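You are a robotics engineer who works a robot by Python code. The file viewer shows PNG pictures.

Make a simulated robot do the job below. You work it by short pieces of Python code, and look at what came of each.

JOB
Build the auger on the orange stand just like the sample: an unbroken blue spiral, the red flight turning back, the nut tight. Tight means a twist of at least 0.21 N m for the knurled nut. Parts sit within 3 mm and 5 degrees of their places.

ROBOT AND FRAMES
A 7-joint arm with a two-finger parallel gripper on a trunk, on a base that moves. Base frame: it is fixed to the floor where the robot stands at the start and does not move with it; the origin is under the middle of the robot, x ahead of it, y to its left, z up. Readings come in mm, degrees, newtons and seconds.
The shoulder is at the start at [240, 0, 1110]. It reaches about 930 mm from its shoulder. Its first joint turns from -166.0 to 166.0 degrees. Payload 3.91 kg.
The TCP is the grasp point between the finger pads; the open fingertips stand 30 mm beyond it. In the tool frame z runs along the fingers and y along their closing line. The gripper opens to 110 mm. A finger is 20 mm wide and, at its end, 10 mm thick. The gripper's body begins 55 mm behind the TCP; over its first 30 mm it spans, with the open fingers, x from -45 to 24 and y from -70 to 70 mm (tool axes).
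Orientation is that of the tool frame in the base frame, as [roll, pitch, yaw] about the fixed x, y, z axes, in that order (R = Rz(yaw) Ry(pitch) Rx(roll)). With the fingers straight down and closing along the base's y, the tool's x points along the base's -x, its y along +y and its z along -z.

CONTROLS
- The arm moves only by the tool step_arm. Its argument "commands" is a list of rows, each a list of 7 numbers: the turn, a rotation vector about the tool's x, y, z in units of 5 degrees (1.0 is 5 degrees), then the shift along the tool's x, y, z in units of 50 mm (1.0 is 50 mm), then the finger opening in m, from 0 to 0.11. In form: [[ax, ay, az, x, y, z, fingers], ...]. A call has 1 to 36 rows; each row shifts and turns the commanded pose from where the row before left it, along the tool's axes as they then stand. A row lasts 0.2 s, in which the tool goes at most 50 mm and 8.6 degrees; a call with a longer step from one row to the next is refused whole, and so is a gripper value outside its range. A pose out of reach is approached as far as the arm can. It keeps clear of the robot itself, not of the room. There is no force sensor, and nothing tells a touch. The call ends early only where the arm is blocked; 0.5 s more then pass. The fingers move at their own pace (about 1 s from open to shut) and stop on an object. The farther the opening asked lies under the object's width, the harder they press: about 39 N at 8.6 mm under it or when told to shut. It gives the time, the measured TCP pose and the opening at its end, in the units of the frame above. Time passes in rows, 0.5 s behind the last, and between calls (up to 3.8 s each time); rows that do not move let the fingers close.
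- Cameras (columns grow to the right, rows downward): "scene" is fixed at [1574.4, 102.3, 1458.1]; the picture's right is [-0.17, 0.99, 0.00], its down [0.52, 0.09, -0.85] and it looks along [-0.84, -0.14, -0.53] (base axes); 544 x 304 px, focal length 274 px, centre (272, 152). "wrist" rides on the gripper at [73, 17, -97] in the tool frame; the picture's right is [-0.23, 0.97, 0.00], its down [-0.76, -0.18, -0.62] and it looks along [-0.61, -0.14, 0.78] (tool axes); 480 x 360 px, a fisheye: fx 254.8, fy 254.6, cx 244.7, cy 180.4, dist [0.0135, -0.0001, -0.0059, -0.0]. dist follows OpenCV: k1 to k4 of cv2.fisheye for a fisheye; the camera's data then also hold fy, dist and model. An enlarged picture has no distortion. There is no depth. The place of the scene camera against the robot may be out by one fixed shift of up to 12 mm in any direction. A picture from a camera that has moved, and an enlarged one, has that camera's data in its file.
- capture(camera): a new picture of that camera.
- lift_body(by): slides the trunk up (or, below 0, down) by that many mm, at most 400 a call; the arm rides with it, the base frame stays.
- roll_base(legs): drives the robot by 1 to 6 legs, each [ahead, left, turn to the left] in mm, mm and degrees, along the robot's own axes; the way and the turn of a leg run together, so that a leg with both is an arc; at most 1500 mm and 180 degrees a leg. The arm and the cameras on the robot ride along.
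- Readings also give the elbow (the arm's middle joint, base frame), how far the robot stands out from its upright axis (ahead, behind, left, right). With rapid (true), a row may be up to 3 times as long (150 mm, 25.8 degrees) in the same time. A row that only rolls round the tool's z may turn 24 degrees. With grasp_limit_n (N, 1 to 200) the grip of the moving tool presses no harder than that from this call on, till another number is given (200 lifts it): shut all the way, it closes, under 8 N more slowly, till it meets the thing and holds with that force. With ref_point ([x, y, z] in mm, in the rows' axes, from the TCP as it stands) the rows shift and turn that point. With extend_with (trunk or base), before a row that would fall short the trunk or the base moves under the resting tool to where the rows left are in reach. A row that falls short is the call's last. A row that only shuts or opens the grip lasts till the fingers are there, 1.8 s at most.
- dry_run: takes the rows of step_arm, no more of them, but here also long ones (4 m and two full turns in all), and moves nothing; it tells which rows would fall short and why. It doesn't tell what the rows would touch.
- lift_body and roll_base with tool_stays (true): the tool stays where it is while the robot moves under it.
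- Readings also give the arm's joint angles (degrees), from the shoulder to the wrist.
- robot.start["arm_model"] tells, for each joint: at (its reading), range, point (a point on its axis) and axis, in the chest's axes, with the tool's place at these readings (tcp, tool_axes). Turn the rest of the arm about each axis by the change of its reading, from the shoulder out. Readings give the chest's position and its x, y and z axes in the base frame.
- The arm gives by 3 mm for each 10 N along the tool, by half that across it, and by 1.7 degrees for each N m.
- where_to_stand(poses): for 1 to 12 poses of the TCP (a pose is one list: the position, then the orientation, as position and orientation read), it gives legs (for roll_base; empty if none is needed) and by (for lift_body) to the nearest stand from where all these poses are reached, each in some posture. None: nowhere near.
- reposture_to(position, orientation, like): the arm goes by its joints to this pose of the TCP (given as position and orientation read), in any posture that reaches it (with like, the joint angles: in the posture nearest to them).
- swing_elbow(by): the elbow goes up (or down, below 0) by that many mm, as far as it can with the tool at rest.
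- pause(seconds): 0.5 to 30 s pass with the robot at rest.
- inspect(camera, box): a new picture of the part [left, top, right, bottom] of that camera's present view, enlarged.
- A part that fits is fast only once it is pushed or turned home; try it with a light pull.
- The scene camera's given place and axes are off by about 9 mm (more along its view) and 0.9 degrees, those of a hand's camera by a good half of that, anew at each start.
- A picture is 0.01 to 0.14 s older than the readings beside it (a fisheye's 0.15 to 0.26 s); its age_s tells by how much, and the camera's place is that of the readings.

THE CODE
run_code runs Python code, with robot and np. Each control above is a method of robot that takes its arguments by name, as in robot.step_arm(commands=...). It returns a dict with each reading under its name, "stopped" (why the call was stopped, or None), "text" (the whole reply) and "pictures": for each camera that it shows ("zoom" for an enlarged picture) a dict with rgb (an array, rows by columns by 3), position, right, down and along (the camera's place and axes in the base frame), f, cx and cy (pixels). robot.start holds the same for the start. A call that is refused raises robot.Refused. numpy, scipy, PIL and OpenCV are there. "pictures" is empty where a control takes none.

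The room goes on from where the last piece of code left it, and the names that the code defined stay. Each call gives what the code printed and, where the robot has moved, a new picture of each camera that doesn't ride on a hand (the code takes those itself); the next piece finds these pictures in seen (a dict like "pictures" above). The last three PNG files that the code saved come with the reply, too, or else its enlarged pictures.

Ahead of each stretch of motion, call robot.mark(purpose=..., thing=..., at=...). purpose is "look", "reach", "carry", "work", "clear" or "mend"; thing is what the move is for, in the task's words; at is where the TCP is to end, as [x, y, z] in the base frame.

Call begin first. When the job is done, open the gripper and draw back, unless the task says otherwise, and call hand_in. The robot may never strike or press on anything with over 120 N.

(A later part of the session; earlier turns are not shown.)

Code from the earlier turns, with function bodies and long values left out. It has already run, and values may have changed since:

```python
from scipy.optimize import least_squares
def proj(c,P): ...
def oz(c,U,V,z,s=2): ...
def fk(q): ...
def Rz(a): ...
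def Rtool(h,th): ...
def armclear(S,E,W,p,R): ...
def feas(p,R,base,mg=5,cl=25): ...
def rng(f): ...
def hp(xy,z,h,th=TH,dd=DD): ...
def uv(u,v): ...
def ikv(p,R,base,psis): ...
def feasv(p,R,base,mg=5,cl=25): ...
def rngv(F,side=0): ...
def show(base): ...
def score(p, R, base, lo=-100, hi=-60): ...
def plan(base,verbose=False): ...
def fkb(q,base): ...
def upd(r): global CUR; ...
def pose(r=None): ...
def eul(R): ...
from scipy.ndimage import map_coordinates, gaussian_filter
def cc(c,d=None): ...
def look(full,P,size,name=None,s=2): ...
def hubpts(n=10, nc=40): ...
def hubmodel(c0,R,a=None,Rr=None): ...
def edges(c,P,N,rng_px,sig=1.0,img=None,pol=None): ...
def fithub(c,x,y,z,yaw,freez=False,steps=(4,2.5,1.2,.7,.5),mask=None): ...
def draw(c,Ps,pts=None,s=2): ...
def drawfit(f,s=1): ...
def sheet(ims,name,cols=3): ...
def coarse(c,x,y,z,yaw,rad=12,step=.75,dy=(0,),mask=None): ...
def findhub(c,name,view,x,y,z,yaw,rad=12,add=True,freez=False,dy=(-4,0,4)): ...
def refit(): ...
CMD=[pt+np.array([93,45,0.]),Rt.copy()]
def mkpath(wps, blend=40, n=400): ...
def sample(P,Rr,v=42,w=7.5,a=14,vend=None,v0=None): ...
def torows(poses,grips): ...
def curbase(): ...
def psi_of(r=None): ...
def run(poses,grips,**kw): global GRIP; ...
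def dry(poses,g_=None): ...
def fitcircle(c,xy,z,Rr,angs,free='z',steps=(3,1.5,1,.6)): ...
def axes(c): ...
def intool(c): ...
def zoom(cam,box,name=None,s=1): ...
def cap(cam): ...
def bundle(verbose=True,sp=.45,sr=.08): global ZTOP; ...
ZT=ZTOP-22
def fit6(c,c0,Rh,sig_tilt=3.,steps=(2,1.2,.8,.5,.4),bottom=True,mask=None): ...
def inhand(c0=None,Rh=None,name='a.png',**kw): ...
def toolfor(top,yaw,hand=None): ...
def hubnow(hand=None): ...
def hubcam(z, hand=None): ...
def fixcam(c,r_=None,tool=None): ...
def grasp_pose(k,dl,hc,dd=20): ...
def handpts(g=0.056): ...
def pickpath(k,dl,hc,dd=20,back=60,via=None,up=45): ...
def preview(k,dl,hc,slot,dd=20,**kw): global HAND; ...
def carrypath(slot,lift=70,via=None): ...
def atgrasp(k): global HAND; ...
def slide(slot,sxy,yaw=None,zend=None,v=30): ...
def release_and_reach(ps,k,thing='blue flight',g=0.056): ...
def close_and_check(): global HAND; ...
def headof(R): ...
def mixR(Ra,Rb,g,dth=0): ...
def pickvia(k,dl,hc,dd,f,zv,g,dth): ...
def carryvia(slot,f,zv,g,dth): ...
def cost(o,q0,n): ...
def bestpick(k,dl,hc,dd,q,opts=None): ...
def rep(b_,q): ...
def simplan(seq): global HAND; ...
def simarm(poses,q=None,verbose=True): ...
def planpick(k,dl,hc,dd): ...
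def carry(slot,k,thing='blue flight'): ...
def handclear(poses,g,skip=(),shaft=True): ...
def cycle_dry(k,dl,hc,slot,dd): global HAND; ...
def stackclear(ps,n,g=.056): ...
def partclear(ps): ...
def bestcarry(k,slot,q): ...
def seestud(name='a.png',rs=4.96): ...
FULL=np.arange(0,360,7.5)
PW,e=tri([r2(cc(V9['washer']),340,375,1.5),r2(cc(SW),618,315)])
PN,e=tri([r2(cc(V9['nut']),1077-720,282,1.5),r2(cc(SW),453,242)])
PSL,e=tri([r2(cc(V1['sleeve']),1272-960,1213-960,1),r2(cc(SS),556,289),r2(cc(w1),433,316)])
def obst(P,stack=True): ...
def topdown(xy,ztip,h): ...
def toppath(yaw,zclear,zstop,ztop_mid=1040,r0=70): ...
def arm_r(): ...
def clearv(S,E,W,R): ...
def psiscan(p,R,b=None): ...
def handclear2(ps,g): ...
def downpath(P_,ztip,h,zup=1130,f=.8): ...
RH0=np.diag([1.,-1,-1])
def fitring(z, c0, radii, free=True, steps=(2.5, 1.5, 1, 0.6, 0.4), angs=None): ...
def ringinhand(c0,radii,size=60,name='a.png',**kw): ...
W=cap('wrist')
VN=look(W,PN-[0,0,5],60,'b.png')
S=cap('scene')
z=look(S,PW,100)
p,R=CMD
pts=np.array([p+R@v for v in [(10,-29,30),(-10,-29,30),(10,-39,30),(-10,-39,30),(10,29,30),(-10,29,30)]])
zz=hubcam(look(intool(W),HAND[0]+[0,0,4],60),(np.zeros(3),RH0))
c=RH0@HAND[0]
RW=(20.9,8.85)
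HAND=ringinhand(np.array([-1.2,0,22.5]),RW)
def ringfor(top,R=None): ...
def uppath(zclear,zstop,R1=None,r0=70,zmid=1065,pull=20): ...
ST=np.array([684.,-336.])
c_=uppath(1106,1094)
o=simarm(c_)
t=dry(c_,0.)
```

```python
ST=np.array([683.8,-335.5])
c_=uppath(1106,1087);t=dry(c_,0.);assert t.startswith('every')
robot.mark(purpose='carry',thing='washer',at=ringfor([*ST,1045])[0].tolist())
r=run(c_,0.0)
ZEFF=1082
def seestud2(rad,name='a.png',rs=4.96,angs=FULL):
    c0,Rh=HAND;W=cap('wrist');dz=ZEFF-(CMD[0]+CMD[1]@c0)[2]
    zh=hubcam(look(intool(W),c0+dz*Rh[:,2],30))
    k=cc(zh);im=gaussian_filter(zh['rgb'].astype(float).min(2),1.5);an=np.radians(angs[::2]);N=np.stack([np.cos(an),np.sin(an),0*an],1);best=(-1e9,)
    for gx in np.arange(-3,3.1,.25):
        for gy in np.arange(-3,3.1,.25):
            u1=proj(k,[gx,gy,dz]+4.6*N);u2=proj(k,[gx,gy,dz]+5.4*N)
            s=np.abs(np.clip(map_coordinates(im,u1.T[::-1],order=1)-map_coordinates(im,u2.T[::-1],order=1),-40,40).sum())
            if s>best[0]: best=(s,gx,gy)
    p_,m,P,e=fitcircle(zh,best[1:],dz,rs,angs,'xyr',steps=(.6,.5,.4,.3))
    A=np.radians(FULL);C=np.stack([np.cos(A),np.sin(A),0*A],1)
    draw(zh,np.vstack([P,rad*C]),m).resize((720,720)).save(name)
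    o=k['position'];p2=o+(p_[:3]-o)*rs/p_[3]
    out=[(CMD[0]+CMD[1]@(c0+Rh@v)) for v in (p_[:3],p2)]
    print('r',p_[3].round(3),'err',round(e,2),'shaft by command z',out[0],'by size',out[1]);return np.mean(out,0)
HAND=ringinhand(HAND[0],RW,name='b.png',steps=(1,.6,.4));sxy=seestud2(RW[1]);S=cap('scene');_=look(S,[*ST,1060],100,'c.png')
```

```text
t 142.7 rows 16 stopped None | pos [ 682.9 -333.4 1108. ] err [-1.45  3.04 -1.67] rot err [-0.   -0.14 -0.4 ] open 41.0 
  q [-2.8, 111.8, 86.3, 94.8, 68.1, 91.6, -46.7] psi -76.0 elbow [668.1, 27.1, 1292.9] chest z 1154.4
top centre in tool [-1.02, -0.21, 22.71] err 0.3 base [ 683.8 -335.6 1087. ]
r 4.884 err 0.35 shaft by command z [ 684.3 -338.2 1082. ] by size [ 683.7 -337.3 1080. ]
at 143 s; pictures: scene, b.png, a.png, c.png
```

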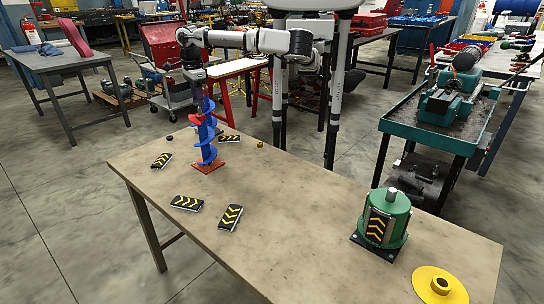

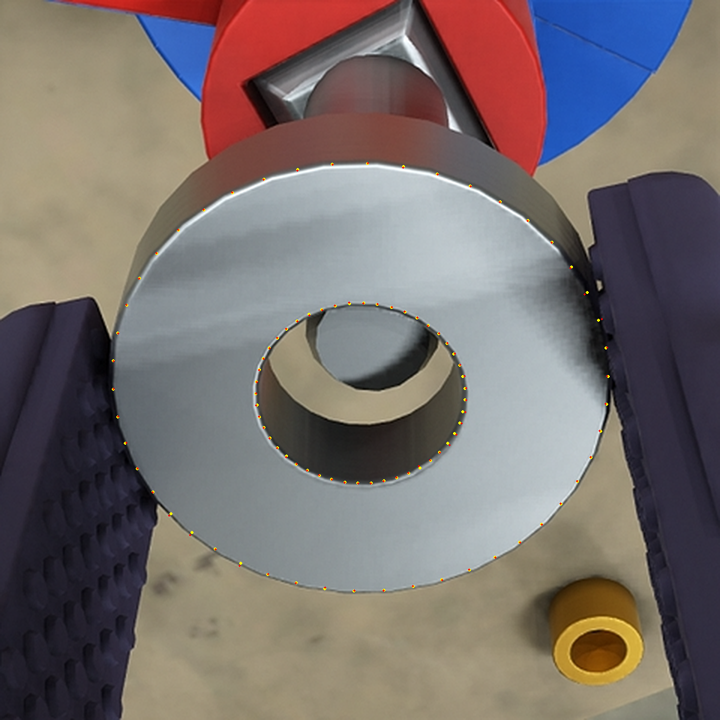

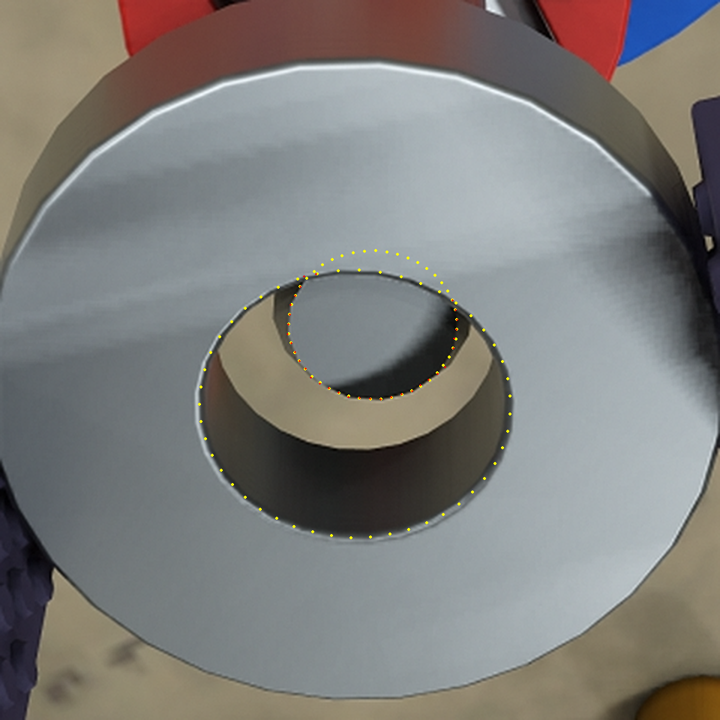

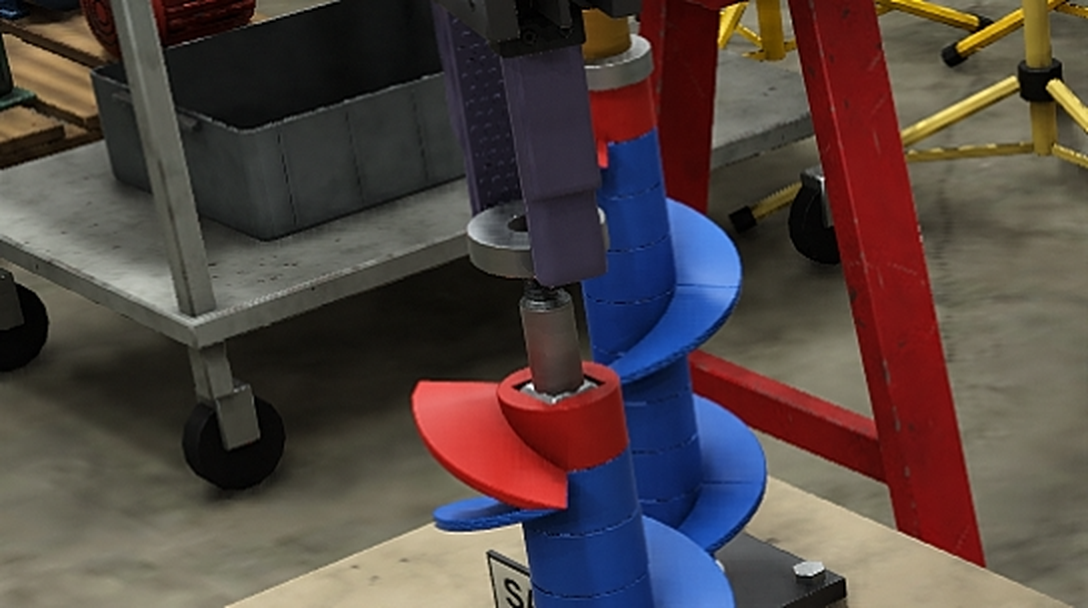

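```python
def ringslide(sxy,zs,g=0.0):
    ps=[ringfor([*sxy,z]) for z in zs];ps+=[ps[-1]];t=dry(ps,g);assert t.startswith('every');run(ps,g)
    W=cap('wrist');zh=hubcam(look(intool(W),HAND[0],70));A=np.radians(FULL);C=np.stack([np.cos(A),np.sin(A),0*A],1)
    draw(zh,RW[0]*C).resize((720,720)).save('b.png');S=cap('scene');look(S,[*ST,1040],100,'c.png')
ringslide((683.5,-336.9),[1084,1078,1072,1066,1058,1050,1045.5,1044.2])
```

```text
t 144.6 rows 9 stopped None | pos [ 682.6 -334.6 1065.2] err [-1.46  3.18 -1.71] rot err [ 0.07 -0.07 -0.4 ] open 41.0 
  q [-2.5, 109.0, 89.7, 97.0, 71.2, 88.1, -47.8] psi -75.5 elbow [676.2, 28.8, 1271.2] chest z 1154.4
at 145 s; pictures: scene, b.png, c.png
```

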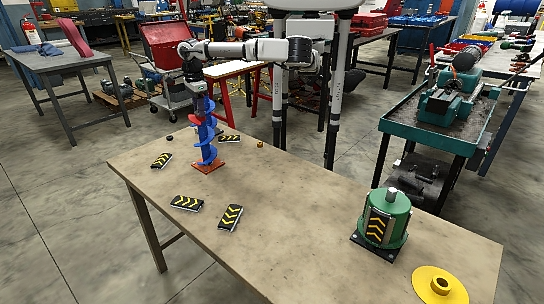

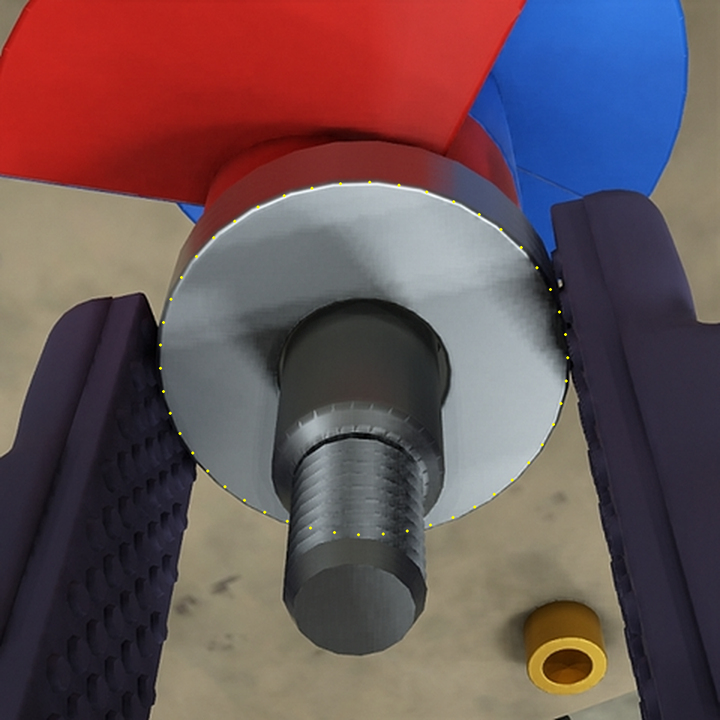

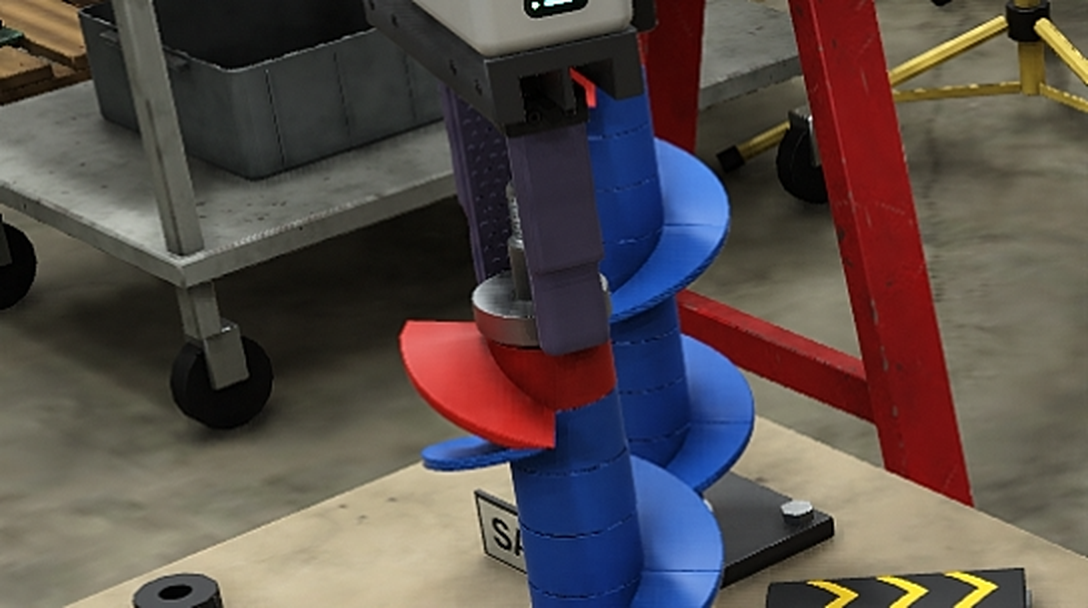

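```python
Rg=Rtool(-48,-8);tip=np.array([*(PSL[:2]+[1.2,-1.2]),ZT+7.]);tip[:2]+=Rg[:2,2]/-Rg[2,2]*7;pg=tip-30*Rg[:,2]
up=np.array([*CMD[0][:2],1128.]);out=np.array([.66,-.75,0])
ps=sample(*mkpath([(up,CMD[1]),(np.array([*(up[:2]*.5+pg[:2]*.5),1126]),mixR(CMD[1],Rg,.5)),(np.array([*pg[:2],990])+out*22,Rg),(pg+[0,0,35],Rg),(pg,Rg)],blend=20),vend=3);ps+=[ps[-1]]
print(len(ps),handclear2(ps,.058));o=simarm(ps);t=dry(ps);print(t);assert t.startswith('every') and min(a_[2] for a_ in o)>3
robot.mark(purpose='clear',thing='washer',at=CMD[0].tolist())
run([tuple(CMD)],0.056)
robot.mark(purpose='reach',thing='brass sleeve',at=pg.tolist())
r=run(ps,[0.056]*4+[0.046]*(len(ps)-4))
def ringinhand(c0,radii,size=60,name='a.png',Rh=None,**kw):
    Rh=HAND[1] if Rh is None else Rh
    W=cap('wrist');z=hubcam(look(intool(W),np.array(c0)+[0,0,4],size),(np.zeros(3),Rh))
    p,e,im=fitring(z,Rh.T@c0,radii,**kw);im.resize((720,720)).save(name);c1=Rh@p
    print('top centre in tool',c1.round(2).tolist(),'err',round(e,2),'base',CMD[0]+CMD[1]@c1);return c1,Rh
c0=CMD[1].T@(PSL+[1.2,-1.2,2]-CMD[0]);print(c0)
RS=(13.8,8.85)
HAND=ringinhand(c0,RS,50,Rh=CMD[1].T.copy(),steps=(2,1.5,1,.6,.4));S=cap('scene');_=look(S,PSL,100,'c.png')
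```

```text
16 {'sample': 148, 'stack': [16, 18, 24, 49, 81, 101, 99, 93, 96, 89, 86, 93, 98, 99, 99, 99]}
sim end q [-16.3  94.8 115.6 140.4  99.   72.1 -75.4] psi [-76, -76, -76, -76, -76, -76, -76, -76, -76, -76, -76, -76, -76, -76, -76, -76] min margin 4.4 min clear 86.2
every row is in reach
t 145.4 rows 1 stopped None | pos [ 682.9 -336.  1064.2] err [-1.16  1.78 -2.71] rot err [ 0.21 -0.08 -0.4 ] open 56.4 
  q [-2.4, 108.9, 89.8, 96.9, 71.2, 88.2, -47.8] psi -75.5 elbow [675.0, 26.3, 1274.0] chest z 1154.4
t 149.0 rows 16 stopped None | pos [ 499.2 -148.9  832.5] err [-0.2   3.41 -1.91] rot err [ 0.27 -0.15 -0.14] open 45.7 
  q [-17.9, 92.1, 115.1, 140.6, 100.5, 75.0, -74.7] psi -79.0 elbow [686.9, 130.5, 1154.8] chest z 1155.9
[-1.1  0.  15.4]
top centre in tool [-2.99, 1.46, 15.87] err 0.57 base [ 494.9 -149.4  819.1]
at 149 s; pictures: scene, a.png, c.png
```

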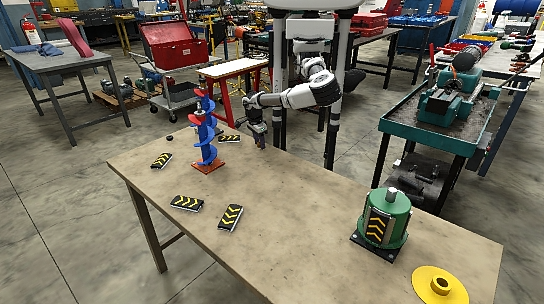

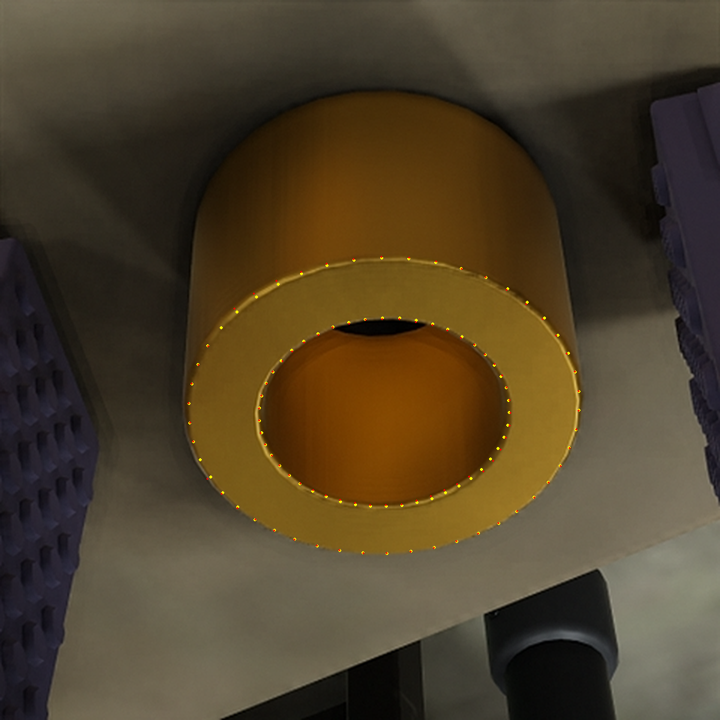

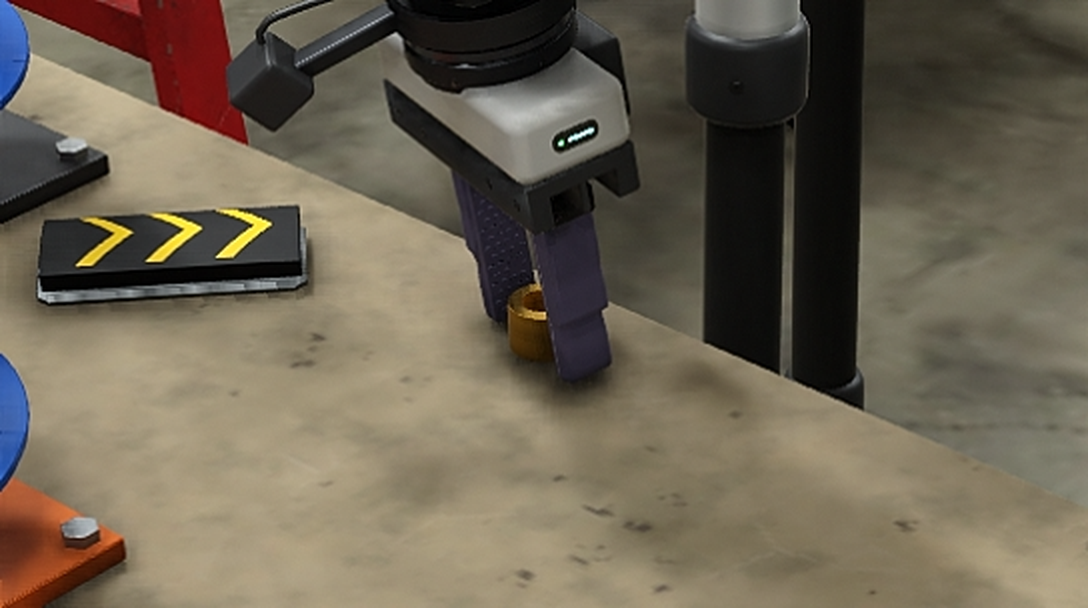

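```python
r=run([tuple(CMD)],0.0)
Ro=(r['opening']+.75)/2;print(Ro)
HAND=ringinhand(HAND[0]*[1,0,1],(13.9,8.9),50,steps=(2,1.5,1,.6,.4))
W=cap('wrist');zz=hubcam(look(intool(W),HAND[0]-8*HAND[1][:,2],50))
v=cc(zz)['position'];a0=np.degrees(np.arctan2(v[1],v[0]));print('bottom',fitcircle(zz,(0,0),-20,13.9,a0+np.arange(-50,51,5.),'z')[0])
```

```text
t 150.3 rows 1 stopped None | pos [ 499.  -148.9  832.5] err [-0.4   3.41 -1.91] rot err [ 0.21 -0.08 -0.13] open 27.3 
  q [-17.9, 92.1, 115.1, 140.7, 100.5, 75.0, -74.7] psi -79.0 elbow [686.9, 130.5, 1154.8] chest z 1155.9
14.025
top centre in tool [-3.41, -0.31, 16.52] err 0.57 base [ 495.8 -147.9  818.5]
bottom [  0.    0.  -20.3  13.9]
at 150 s; pictures: scene, a.png
```

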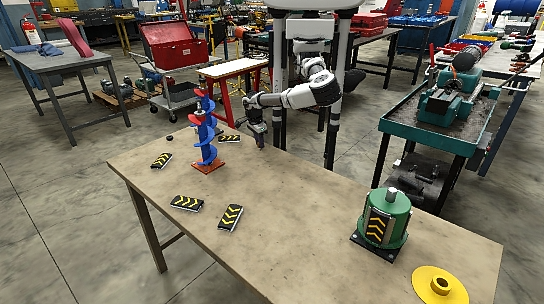

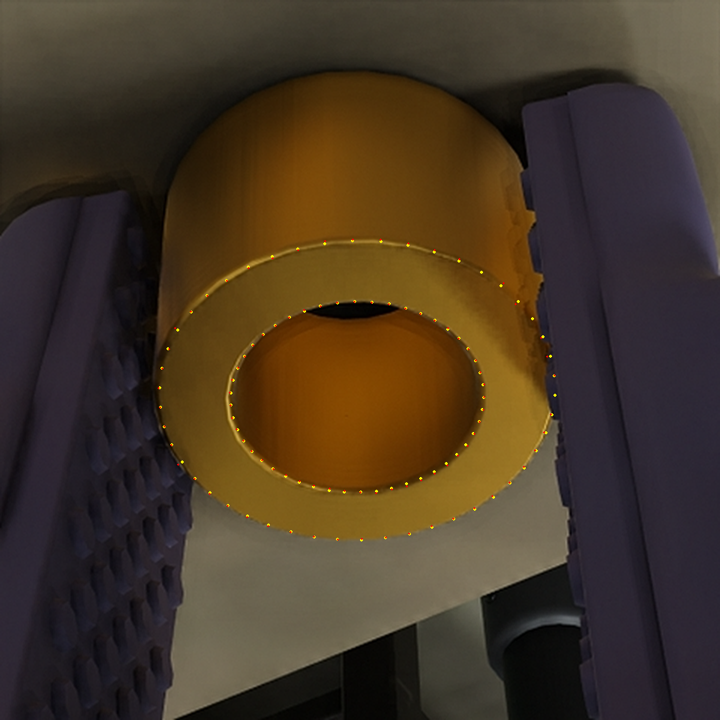

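```python
RS=(13.75,8.85);HAND=ringinhand(HAND[0],RS,50,steps=(1,.6,.4))
ST=np.array([683.7,-336.5])
p0_=CMD[0]+CMD[1]@HAND[0];u=(p0_[:2]-ST)/np.linalg.norm(p0_[:2]-ST)
wps=[ringfor([*p0_[:2],850]),ringfor([*(p0_[:2]-u*35),970]),ringfor([*(ST+u*115),1090]),ringfor([*(ST+u*55),1124]),ringfor([*ST,1122]),ringfor([*ST,1108]),ringfor([*ST,1084.5])]
c_=sample(*mkpath(wps,blend=14),vend=3,a=11);c_+=[c_[-1]]
print(len(c_),handclear2(c_,.028));o=simarm(c_);t=dry(c_,0.);print(t);print([(p_+R_@HAND[0]).round(0).tolist() for p_,R_ in c_[-8:]])
assert t.startswith('every') and min(a_[2] for a_ in o)>3
```

```text
top centre in tool [-2.85, -0.19, 15.64] err 0.48 base [ 496.2 -148.5  819.3]
16 {'sample': 150, 'stack': [100, 99, 92, 81, 75, 79, 70, 70, 78, 66, 47, 26, 15, 6, 5, 5]}
sim end q [  2.4 108.2  87.5  86.7  66.5  99.3 -42.7] psi [-79, -79, -79, -79, -79, -79, -79, -79, -79, -79, -79, -79, -79, -79, -79, -79] min margin 5.1 min clear 106.7
every row is in reach
[[592.0, -245.0, 1075.0], [615.0, -268.0, 1100.0], [640.0, -293.0, 1120.0], [667.0, -320.0, 1123.0], [684.0, -336.0, 1111.0], [684.0, -336.0, 1093.0], [684.0, -336.0, 1084.0], [684.0, -336.0, 1084.0]]
at 150 s; pictures: scene, a.png
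```

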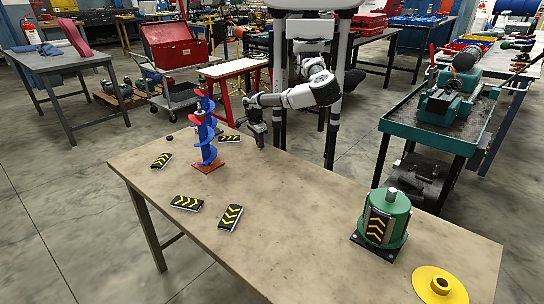

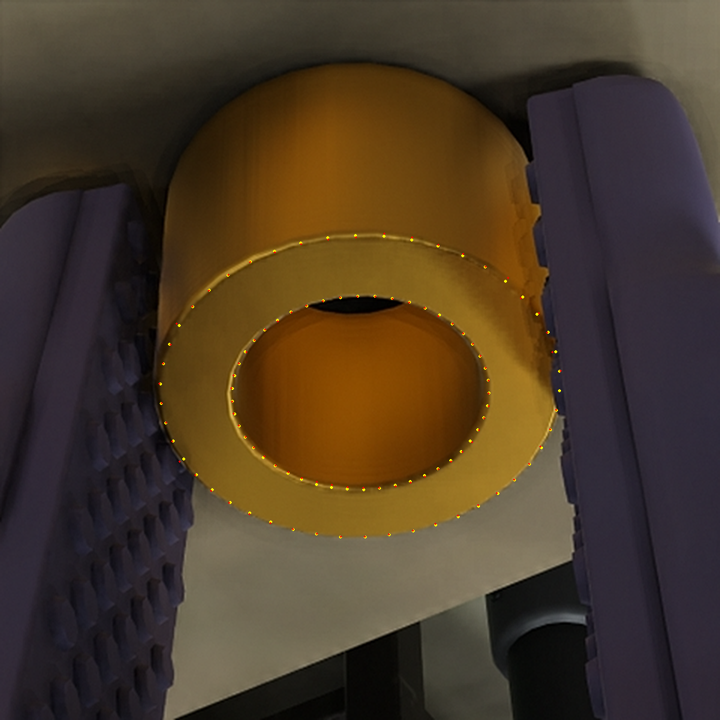

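```python
c2=c_[:-4]+[ringfor([*(ST+u*6),1118]),ringfor([*ST,1112]),ringfor([*ST,1105]),ringfor([*ST,1096]),ringfor([*ST,1088]),ringfor([*ST,1084.5]),ringfor([*ST,1084.5])]
t=dry(c2,0.);assert t.startswith('every')
robot.mark(purpose='carry',thing='brass sleeve',at=ringfor([*ST,1064])[0].tolist())
r=run(c2,0.0)
ZEFF=1081
HAND=ringinhand(HAND[0],RS,50,name='b.png',steps=(1,.6,.4));sxy=seestud2(RS[1]);S=cap('scene');SS2=look(S,[*ST,1060],100,'c.png')
```

```text
t 154.3 rows 19 stopped None | pos [ 685.9 -339.1 1097.8] err [-1.    1.24 -1.8 ] rot err [ 0.27 -0.15 -0.14] open 27.3 
  q [2.1, 107.4, 86.9, 87.7, 67.3, 99.8, -43.2] psi -80.0 elbow [676.8, -1.0, 1266.5] chest z 1156.7
top centre in tool [-2.49, -0.11, 15.25] err 0.54 base [ 683.9 -336.9 1084.8]
r 4.958 err 0.3 shaft by command z [ 683.7 -335.7 1081. ] by size [ 683.7 -335.7 1081. ]
at 154 s; pictures: scene, b.png, a.png, c.png
```

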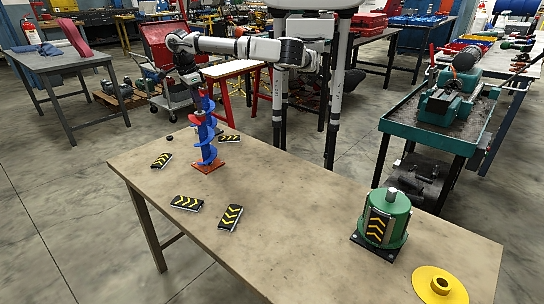

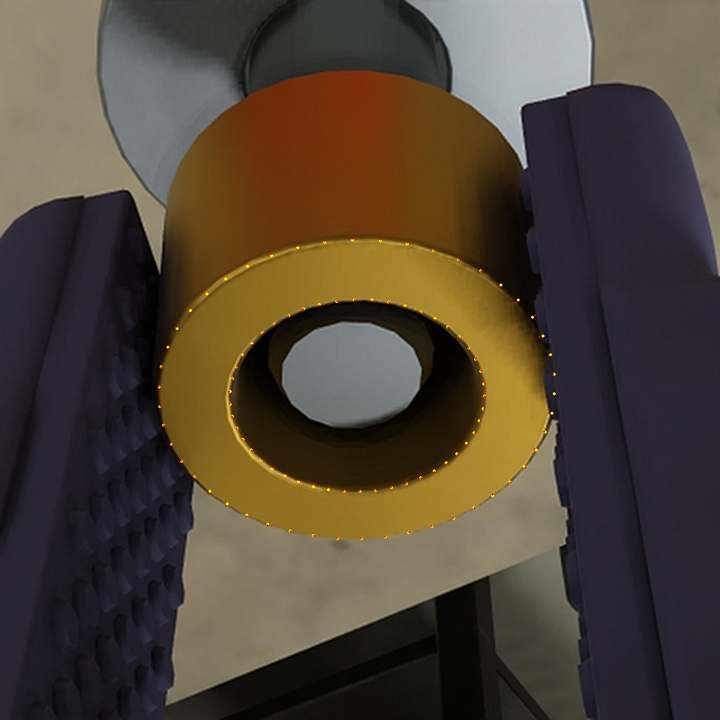

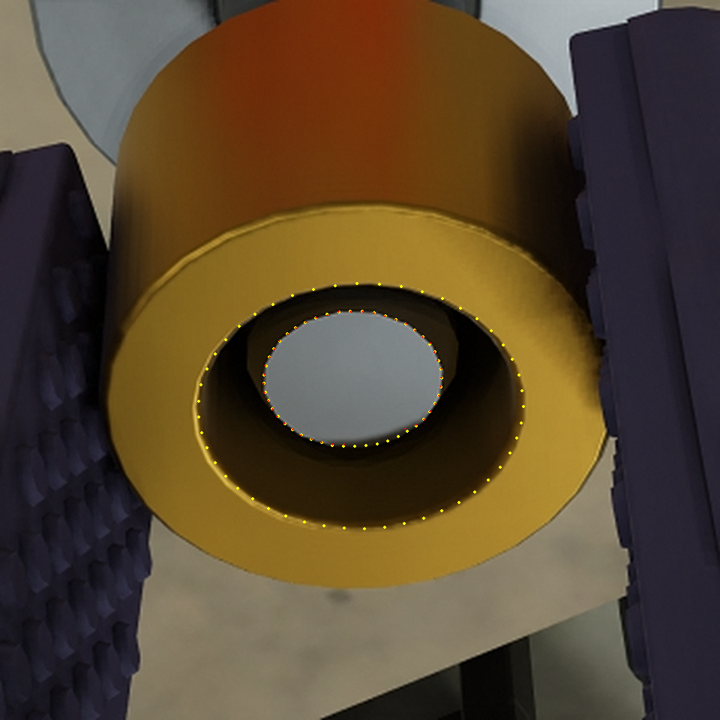

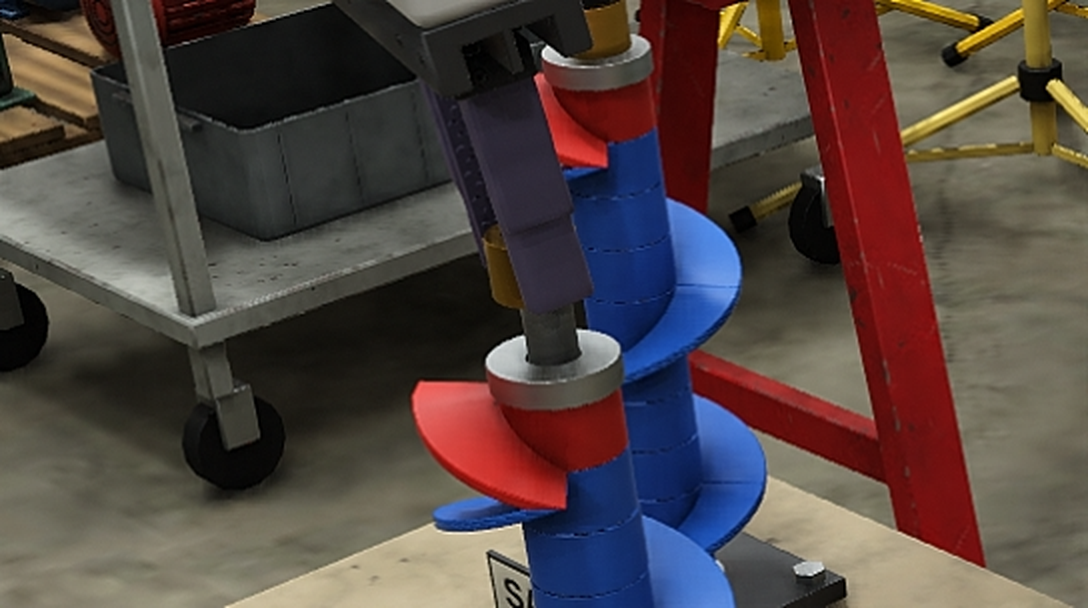

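```python
RW_=RW;RW=RS
ringslide((683.7,-335.8),[1083,1079,1073,1067,1064.5,1063.5])
```

```text
t 155.8 rows 7 stopped None | pos [ 684.5 -337.6 1076.3] err [-2.19  1.68 -1.95] rot err [ 0.21 -0.08 -0.13] open 27.3 
  q [1.6, 106.0, 88.2, 89.2, 68.6, 98.0, -43.6] psi -80.0 elbow [678.1, 0.5, 1256.0] chest z 1156.7
at 156 s; pictures: scene, b.png, c.png
```

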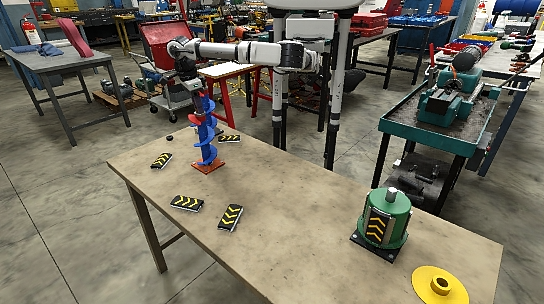

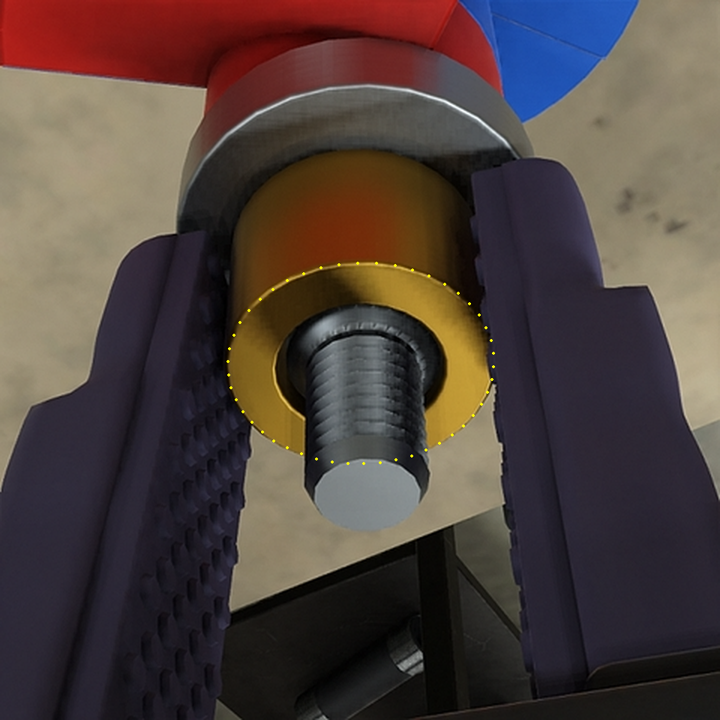

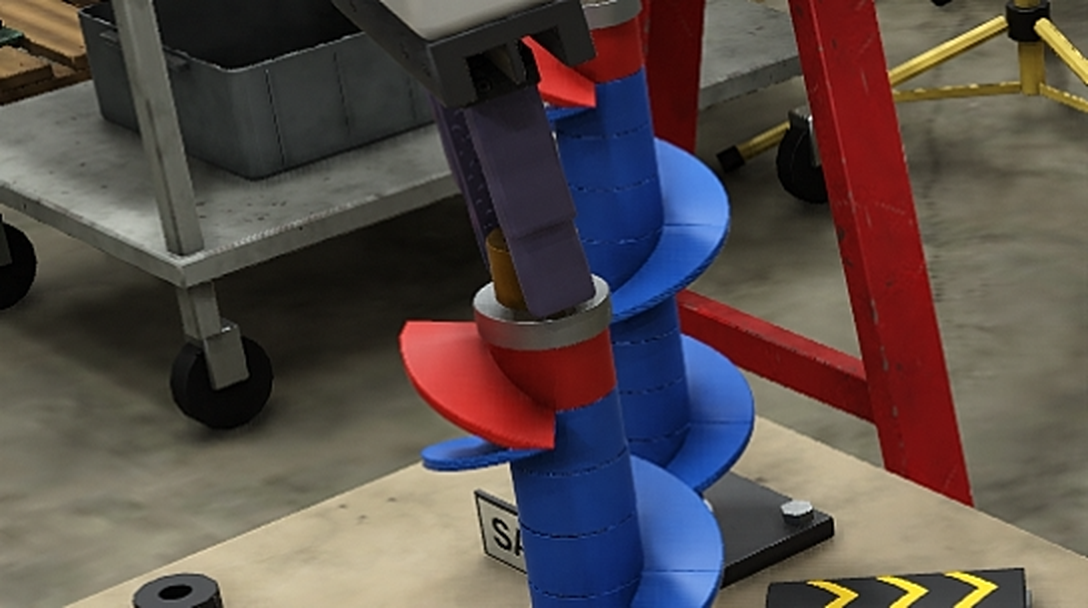

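```python
vs=[(413,371),(518,371),(577,440),(577,546),(524,656),(341,784),(254,782),(196,734),(183,648),(216,536),(299,434)]
kn=cc(VN);V=np.array([oz(kn,*v,817.8)[:2] for v in vs]);cn=oz(kn,377,594,817.8)[:2]
s=least_squares(lambda x:np.linalg.norm(V-x[:2],axis=1)-x[2],[*cn,16.5]);print(s.x)
an=np.degrees(np.arctan2(*(V-s.x[:2]).T[::-1]));av=np.degrees(np.angle(np.exp(1j*np.radians(an*12)).mean()))/12;print(an%30,av)
hN=av+15+30*round((20-av-15)/30);print('heading',hN)
OFFS=np.array([0.,0.]);PN2=np.array([506.,-603.8])
pg,Rg=topdown(PN2,ZT+6+22,hN);up=np.array([*CMD[0][:2],1130.]);f=.8
ps=sample(*mkpath([(up,CMD[1]),(np.array([*(up[:2]*(1-f)+pg[:2]*f),1125]),mixR(CMD[1],Rg,.6)),(np.array([*pg[:2],1050]),mixR(CMD[1],Rg,.85)),(pg+[0,0,40],Rg),(pg,Rg)],blend=20),vend=3);ps+=[ps[-1]]
print(len(ps),handclear2(ps,.05));o=simarm(ps);print([int(a_[3]) for a_ in o],dry(ps+[topdown(PN2,ZT+6,hN)]))
```

```text
[ 507.  -604.1   16.5]
[14.7 15.  15.1 14.9 14.6 14.3 13.8 14.1 15.1 14.3 15. ] 14.62227493862173
heading 29.62227493862173
18 {'sample': 78, 'stack': [15, 16, 17, 33, 69, 97, 131, 168, 196, 205, 219, 217, 206, 197, 194, 194, 194, 194]}
sim end q [  51.    91.1  111.5   51.6   75.3   74.1 -130. ] psi [-80, -80, -79, -78, -77, -76, -75, -74, -73, -72, -71, -70, -70, -70, -70, -70, -70, -70] min margin 12.5 min clear 58.3
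[96, 122, 138, 147, 162, 180, 178, 178, 173, 163, 145, 123, 103, 83, 68, 61, 58, 58] every row is in reach
at 156 s; pictures: scene
```

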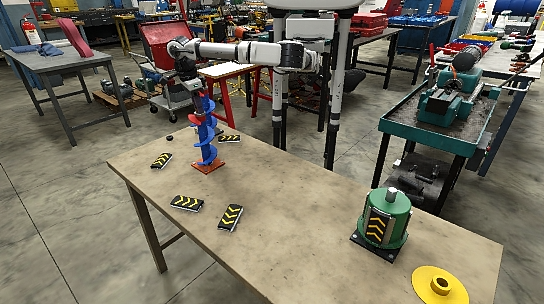

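```python
robot.mark(purpose='clear',thing='brass sleeve',at=CMD[0].tolist())
run([tuple(CMD)],0.05)
robot.mark(purpose='reach',thing='knurled nut',at=topdown(PN2,ZT+6,hN)[0].tolist())
r=run(ps,0.05)
RN=(6.67,)
def nutfit(c0,yaw,name='a.png',size=50,steps=(2.5,1.5,1,.6,.4),free=True,ap=16.0,hole=6.67,tool=True):
    # 12-sided top face and bore, in an upright frame fixed to the tool; yaw = direction of a flat's normal in that frame
    W=cap('wrist');z=hubcam(look(intool(W),np.array(c0)+[0,0,4],size),(np.zeros(3),RH0));k=cc(z)
    p=np.r_[RH0@c0,yaw];ppm=k['f']/((p[:3]-k['position'])@k['along'])
    def model(p):
        P=[];N=[]
        for j in range(12):
            M=Rz(p[3]+30*j)
            for t in (-3.2,-2.3,-1.4,1.4,2.3,3.2): P.append(M@[ap,t,0]);N.append(M[:,0])
        if hole:
            for a_ in np.arange(0,360,10): v=Rz(a_)[:,0];P.append(v*hole);N.append(v)
        return p[:3]+np.array(P),np.array(N)
    idx=[0,1,2,3] if free else [0,1,3]
    for st in steps:
        P,N=model(p);m,n,ok,g=edges(z,P,N,max(2.5,st*ppm),1.2,np.array([0,0,1.]))
        def res(v):
            q=p.copy();q[idx]=v;return ((proj(k,model(q)[0])-m)*n).sum(1)[ok]
        s=least_squares(res,p[idx],loss='cauchy',f_scale=max(.6,st*ppm/4));p[idx]=s.x
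    zz=dict(z);zz['rgb']=(255*(z['rgb']/255.)**.6)
    draw(zz,model(p)[0],m[ok]).resize((720,720)).save(name);c1=RH0@p[:3]
    print('nut top in tool',c1.round(2).tolist(),'flat',round(p[3],2),'err',round(np.median(np.abs(s.fun)),2),'base',CMD[0]+CMD[1]@c1);return c1,p[3]
c0=CMD[1].T@(np.array([*PN2,818.])-CMD[0]);cN,yN=nutfit(c0,0.)
```

```text
t 156.8 rows 1 stopped None | pos [ 684.5 -337.5 1076.1] err [-2.19  1.78 -2.15] rot err [ 0.21 -0.08 -0.13] open 50.5 
  q [1.6, 106.0, 88.2, 89.2, 68.6, 98.0, -43.6] psi -80.0 elbow [678.1, 0.5, 1256.0] chest z 1156.7
t 160.6 rows 18 stopped None | pos [ 502.5 -601.1  853.1] err [-3.5   2.7  -2.61] rot err [ 0.32 -0.16 -0.32] open 50.5 
  q [50.7, 91.1, 111.3, 52.7, 76.0, 74.3, -130.6] psi -70.5 elbow [535.6, -253.4, 1149.1] chest z 1154.2
nut top in tool [-0.03, 1.36, 34.39] flat -0.05 err 0.58 base [ 506.6 -605.   821.3]
at 161 s; pictures: scene, a.png
```

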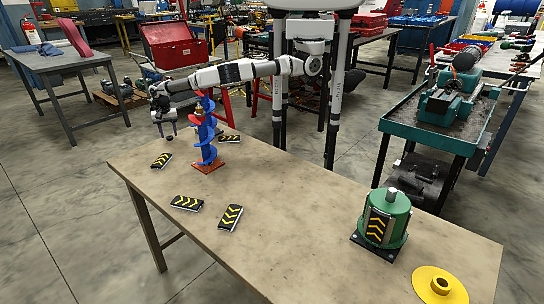

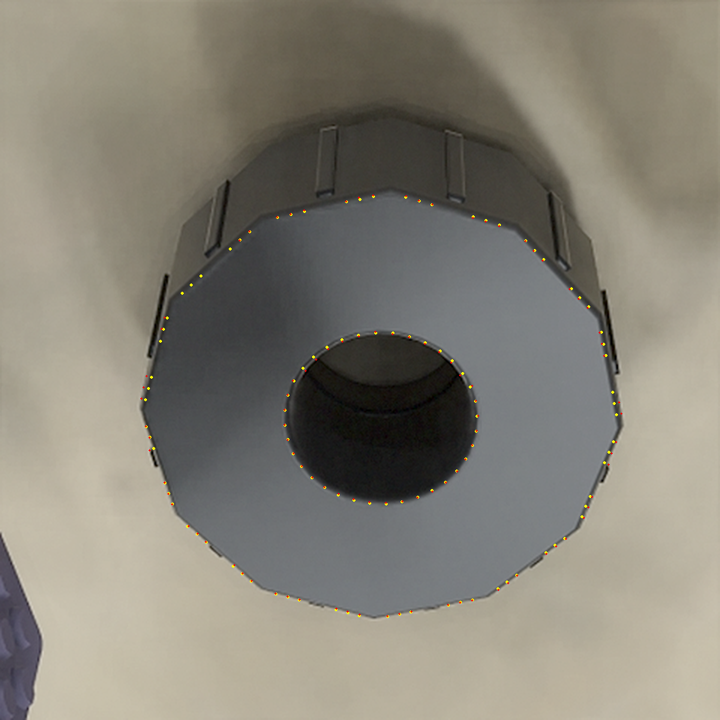

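```python
pg=CMD[0]+CMD[1]@[-1.0,1.3,20.]
ps=[(CMD[0]+(pg-CMD[0])*t_,CMD[1].copy()) for t_ in (.3,.7,.93,1,1)]
r=run(ps+[ps[-1]],[0.05]*5+[0.0])
cN,yN=nutfit(np.array([0,0,16.]),0.,ap=16.0)
```

```text
t 163.0 rows 6 stopped None | pos [ 504.1 -601.8  832.1] err [-1.67  3.62 -3.61] rot err [ 0.32 -0.16 -0.32] open 32.2 
  q [51.6, 89.2, 111.8, 50.6, 76.5, 73.1, -129.7] psi -70.5 elbow [531.4, -258.8, 1137.8] chest z 1154.2
nut top in tool [0.03, 0.12, 14.23] flat -0.39 err 0.74 base [ 505.9 -605.5  821.5]
at 163 s; pictures: scene, a.png
```

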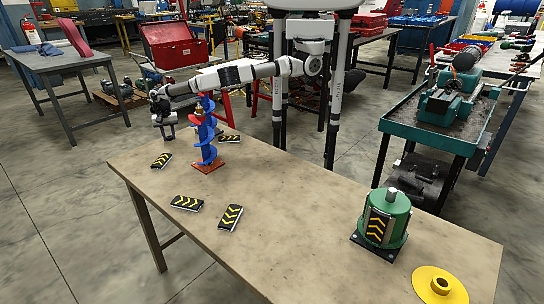

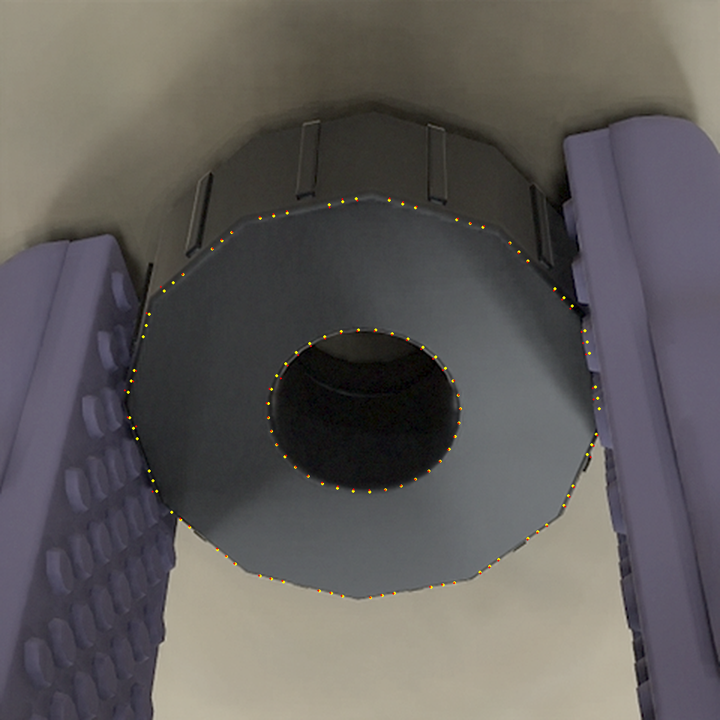

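```python
HAND=(np.array([-1.2,-.15,16.]),RH0)
ST=np.array([683.9,-336.2]);H0=69.6
c_=uppath(1112,1103.5,R1=Rtool(H0,0),zmid=1075,pull=30);print(len(c_),handclear2(c_,.033));o=simarm(c_);print([int(a_[3]) for a_ in o]);t=dry(c_,0.);print(t)
print([(p_+R_@HAND[0]).round(0).tolist() for p_,R_ in c_[-8:]])
assert t.startswith('every')
robot.mark(purpose='carry',thing='knurled nut',at=ringfor([*ST,1096],Rtool(H0,0))[0].tolist())
r=run(c_,0.0)
W=cap('wrist');ZN=look(W,[*ST,1065],70,'b.png');S=cap('scene');SN=look(S,[*ST,1075],100,'c.png')
cN,yN=nutfit(HAND[0],0.,ap=16.25,hole=6.78,steps=(1,.6,.4))
```

```text
17 {'sample': 73, 'stack': [196, 195, 189, 180, 181, 193, 210, 194, 167, 136, 104, 80, 45, 24, 19, 11, 11]}
sim end q [  -2.8  119.    91.7   93.6   61.1   86.8 -159.2] psi [-71, -71, -71, -71, -71, -71, -71, -70, -69, -68, -67, -67, -67, -67, -67, -67, -67] min margin 4.1 min clear 53.2
[53, 63, 77, 99, 123, 142, 163, 173, 180, 190, 172, 159, 151, 144, 137, 127, 127]
every row is in reach
[[583.0, -488.0, 1098.0], [605.0, -454.0, 1107.0], [628.0, -420.0, 1115.0], [651.0, -386.0, 1122.0], [671.0, -355.0, 1120.0], [683.0, -337.0, 1113.0], [684.0, -336.0, 1104.0], [684.0, -336.0, 1104.0]]
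t 166.8 rows 17 stopped None | pos [ 683.8 -331.6 1117.6] err [-0.66  3.53 -1.9 ] rot err [ 0.06 -0.13 -0.4 ] open 32.2 
  q [-2.9, 114.5, 87.6, 94.1, 65.5, 90.7, -161.0] psi -73.0 elbow [664.3, 25.5, 1304.6] chest z 1154.7
nut top in tool [-0.86, -0.06, 15.42] flat -0.38 err 0.6 base [ 684.1 -335.9 1104.1]
at 167 s; pictures: scene, b.png, c.png, a.png
```

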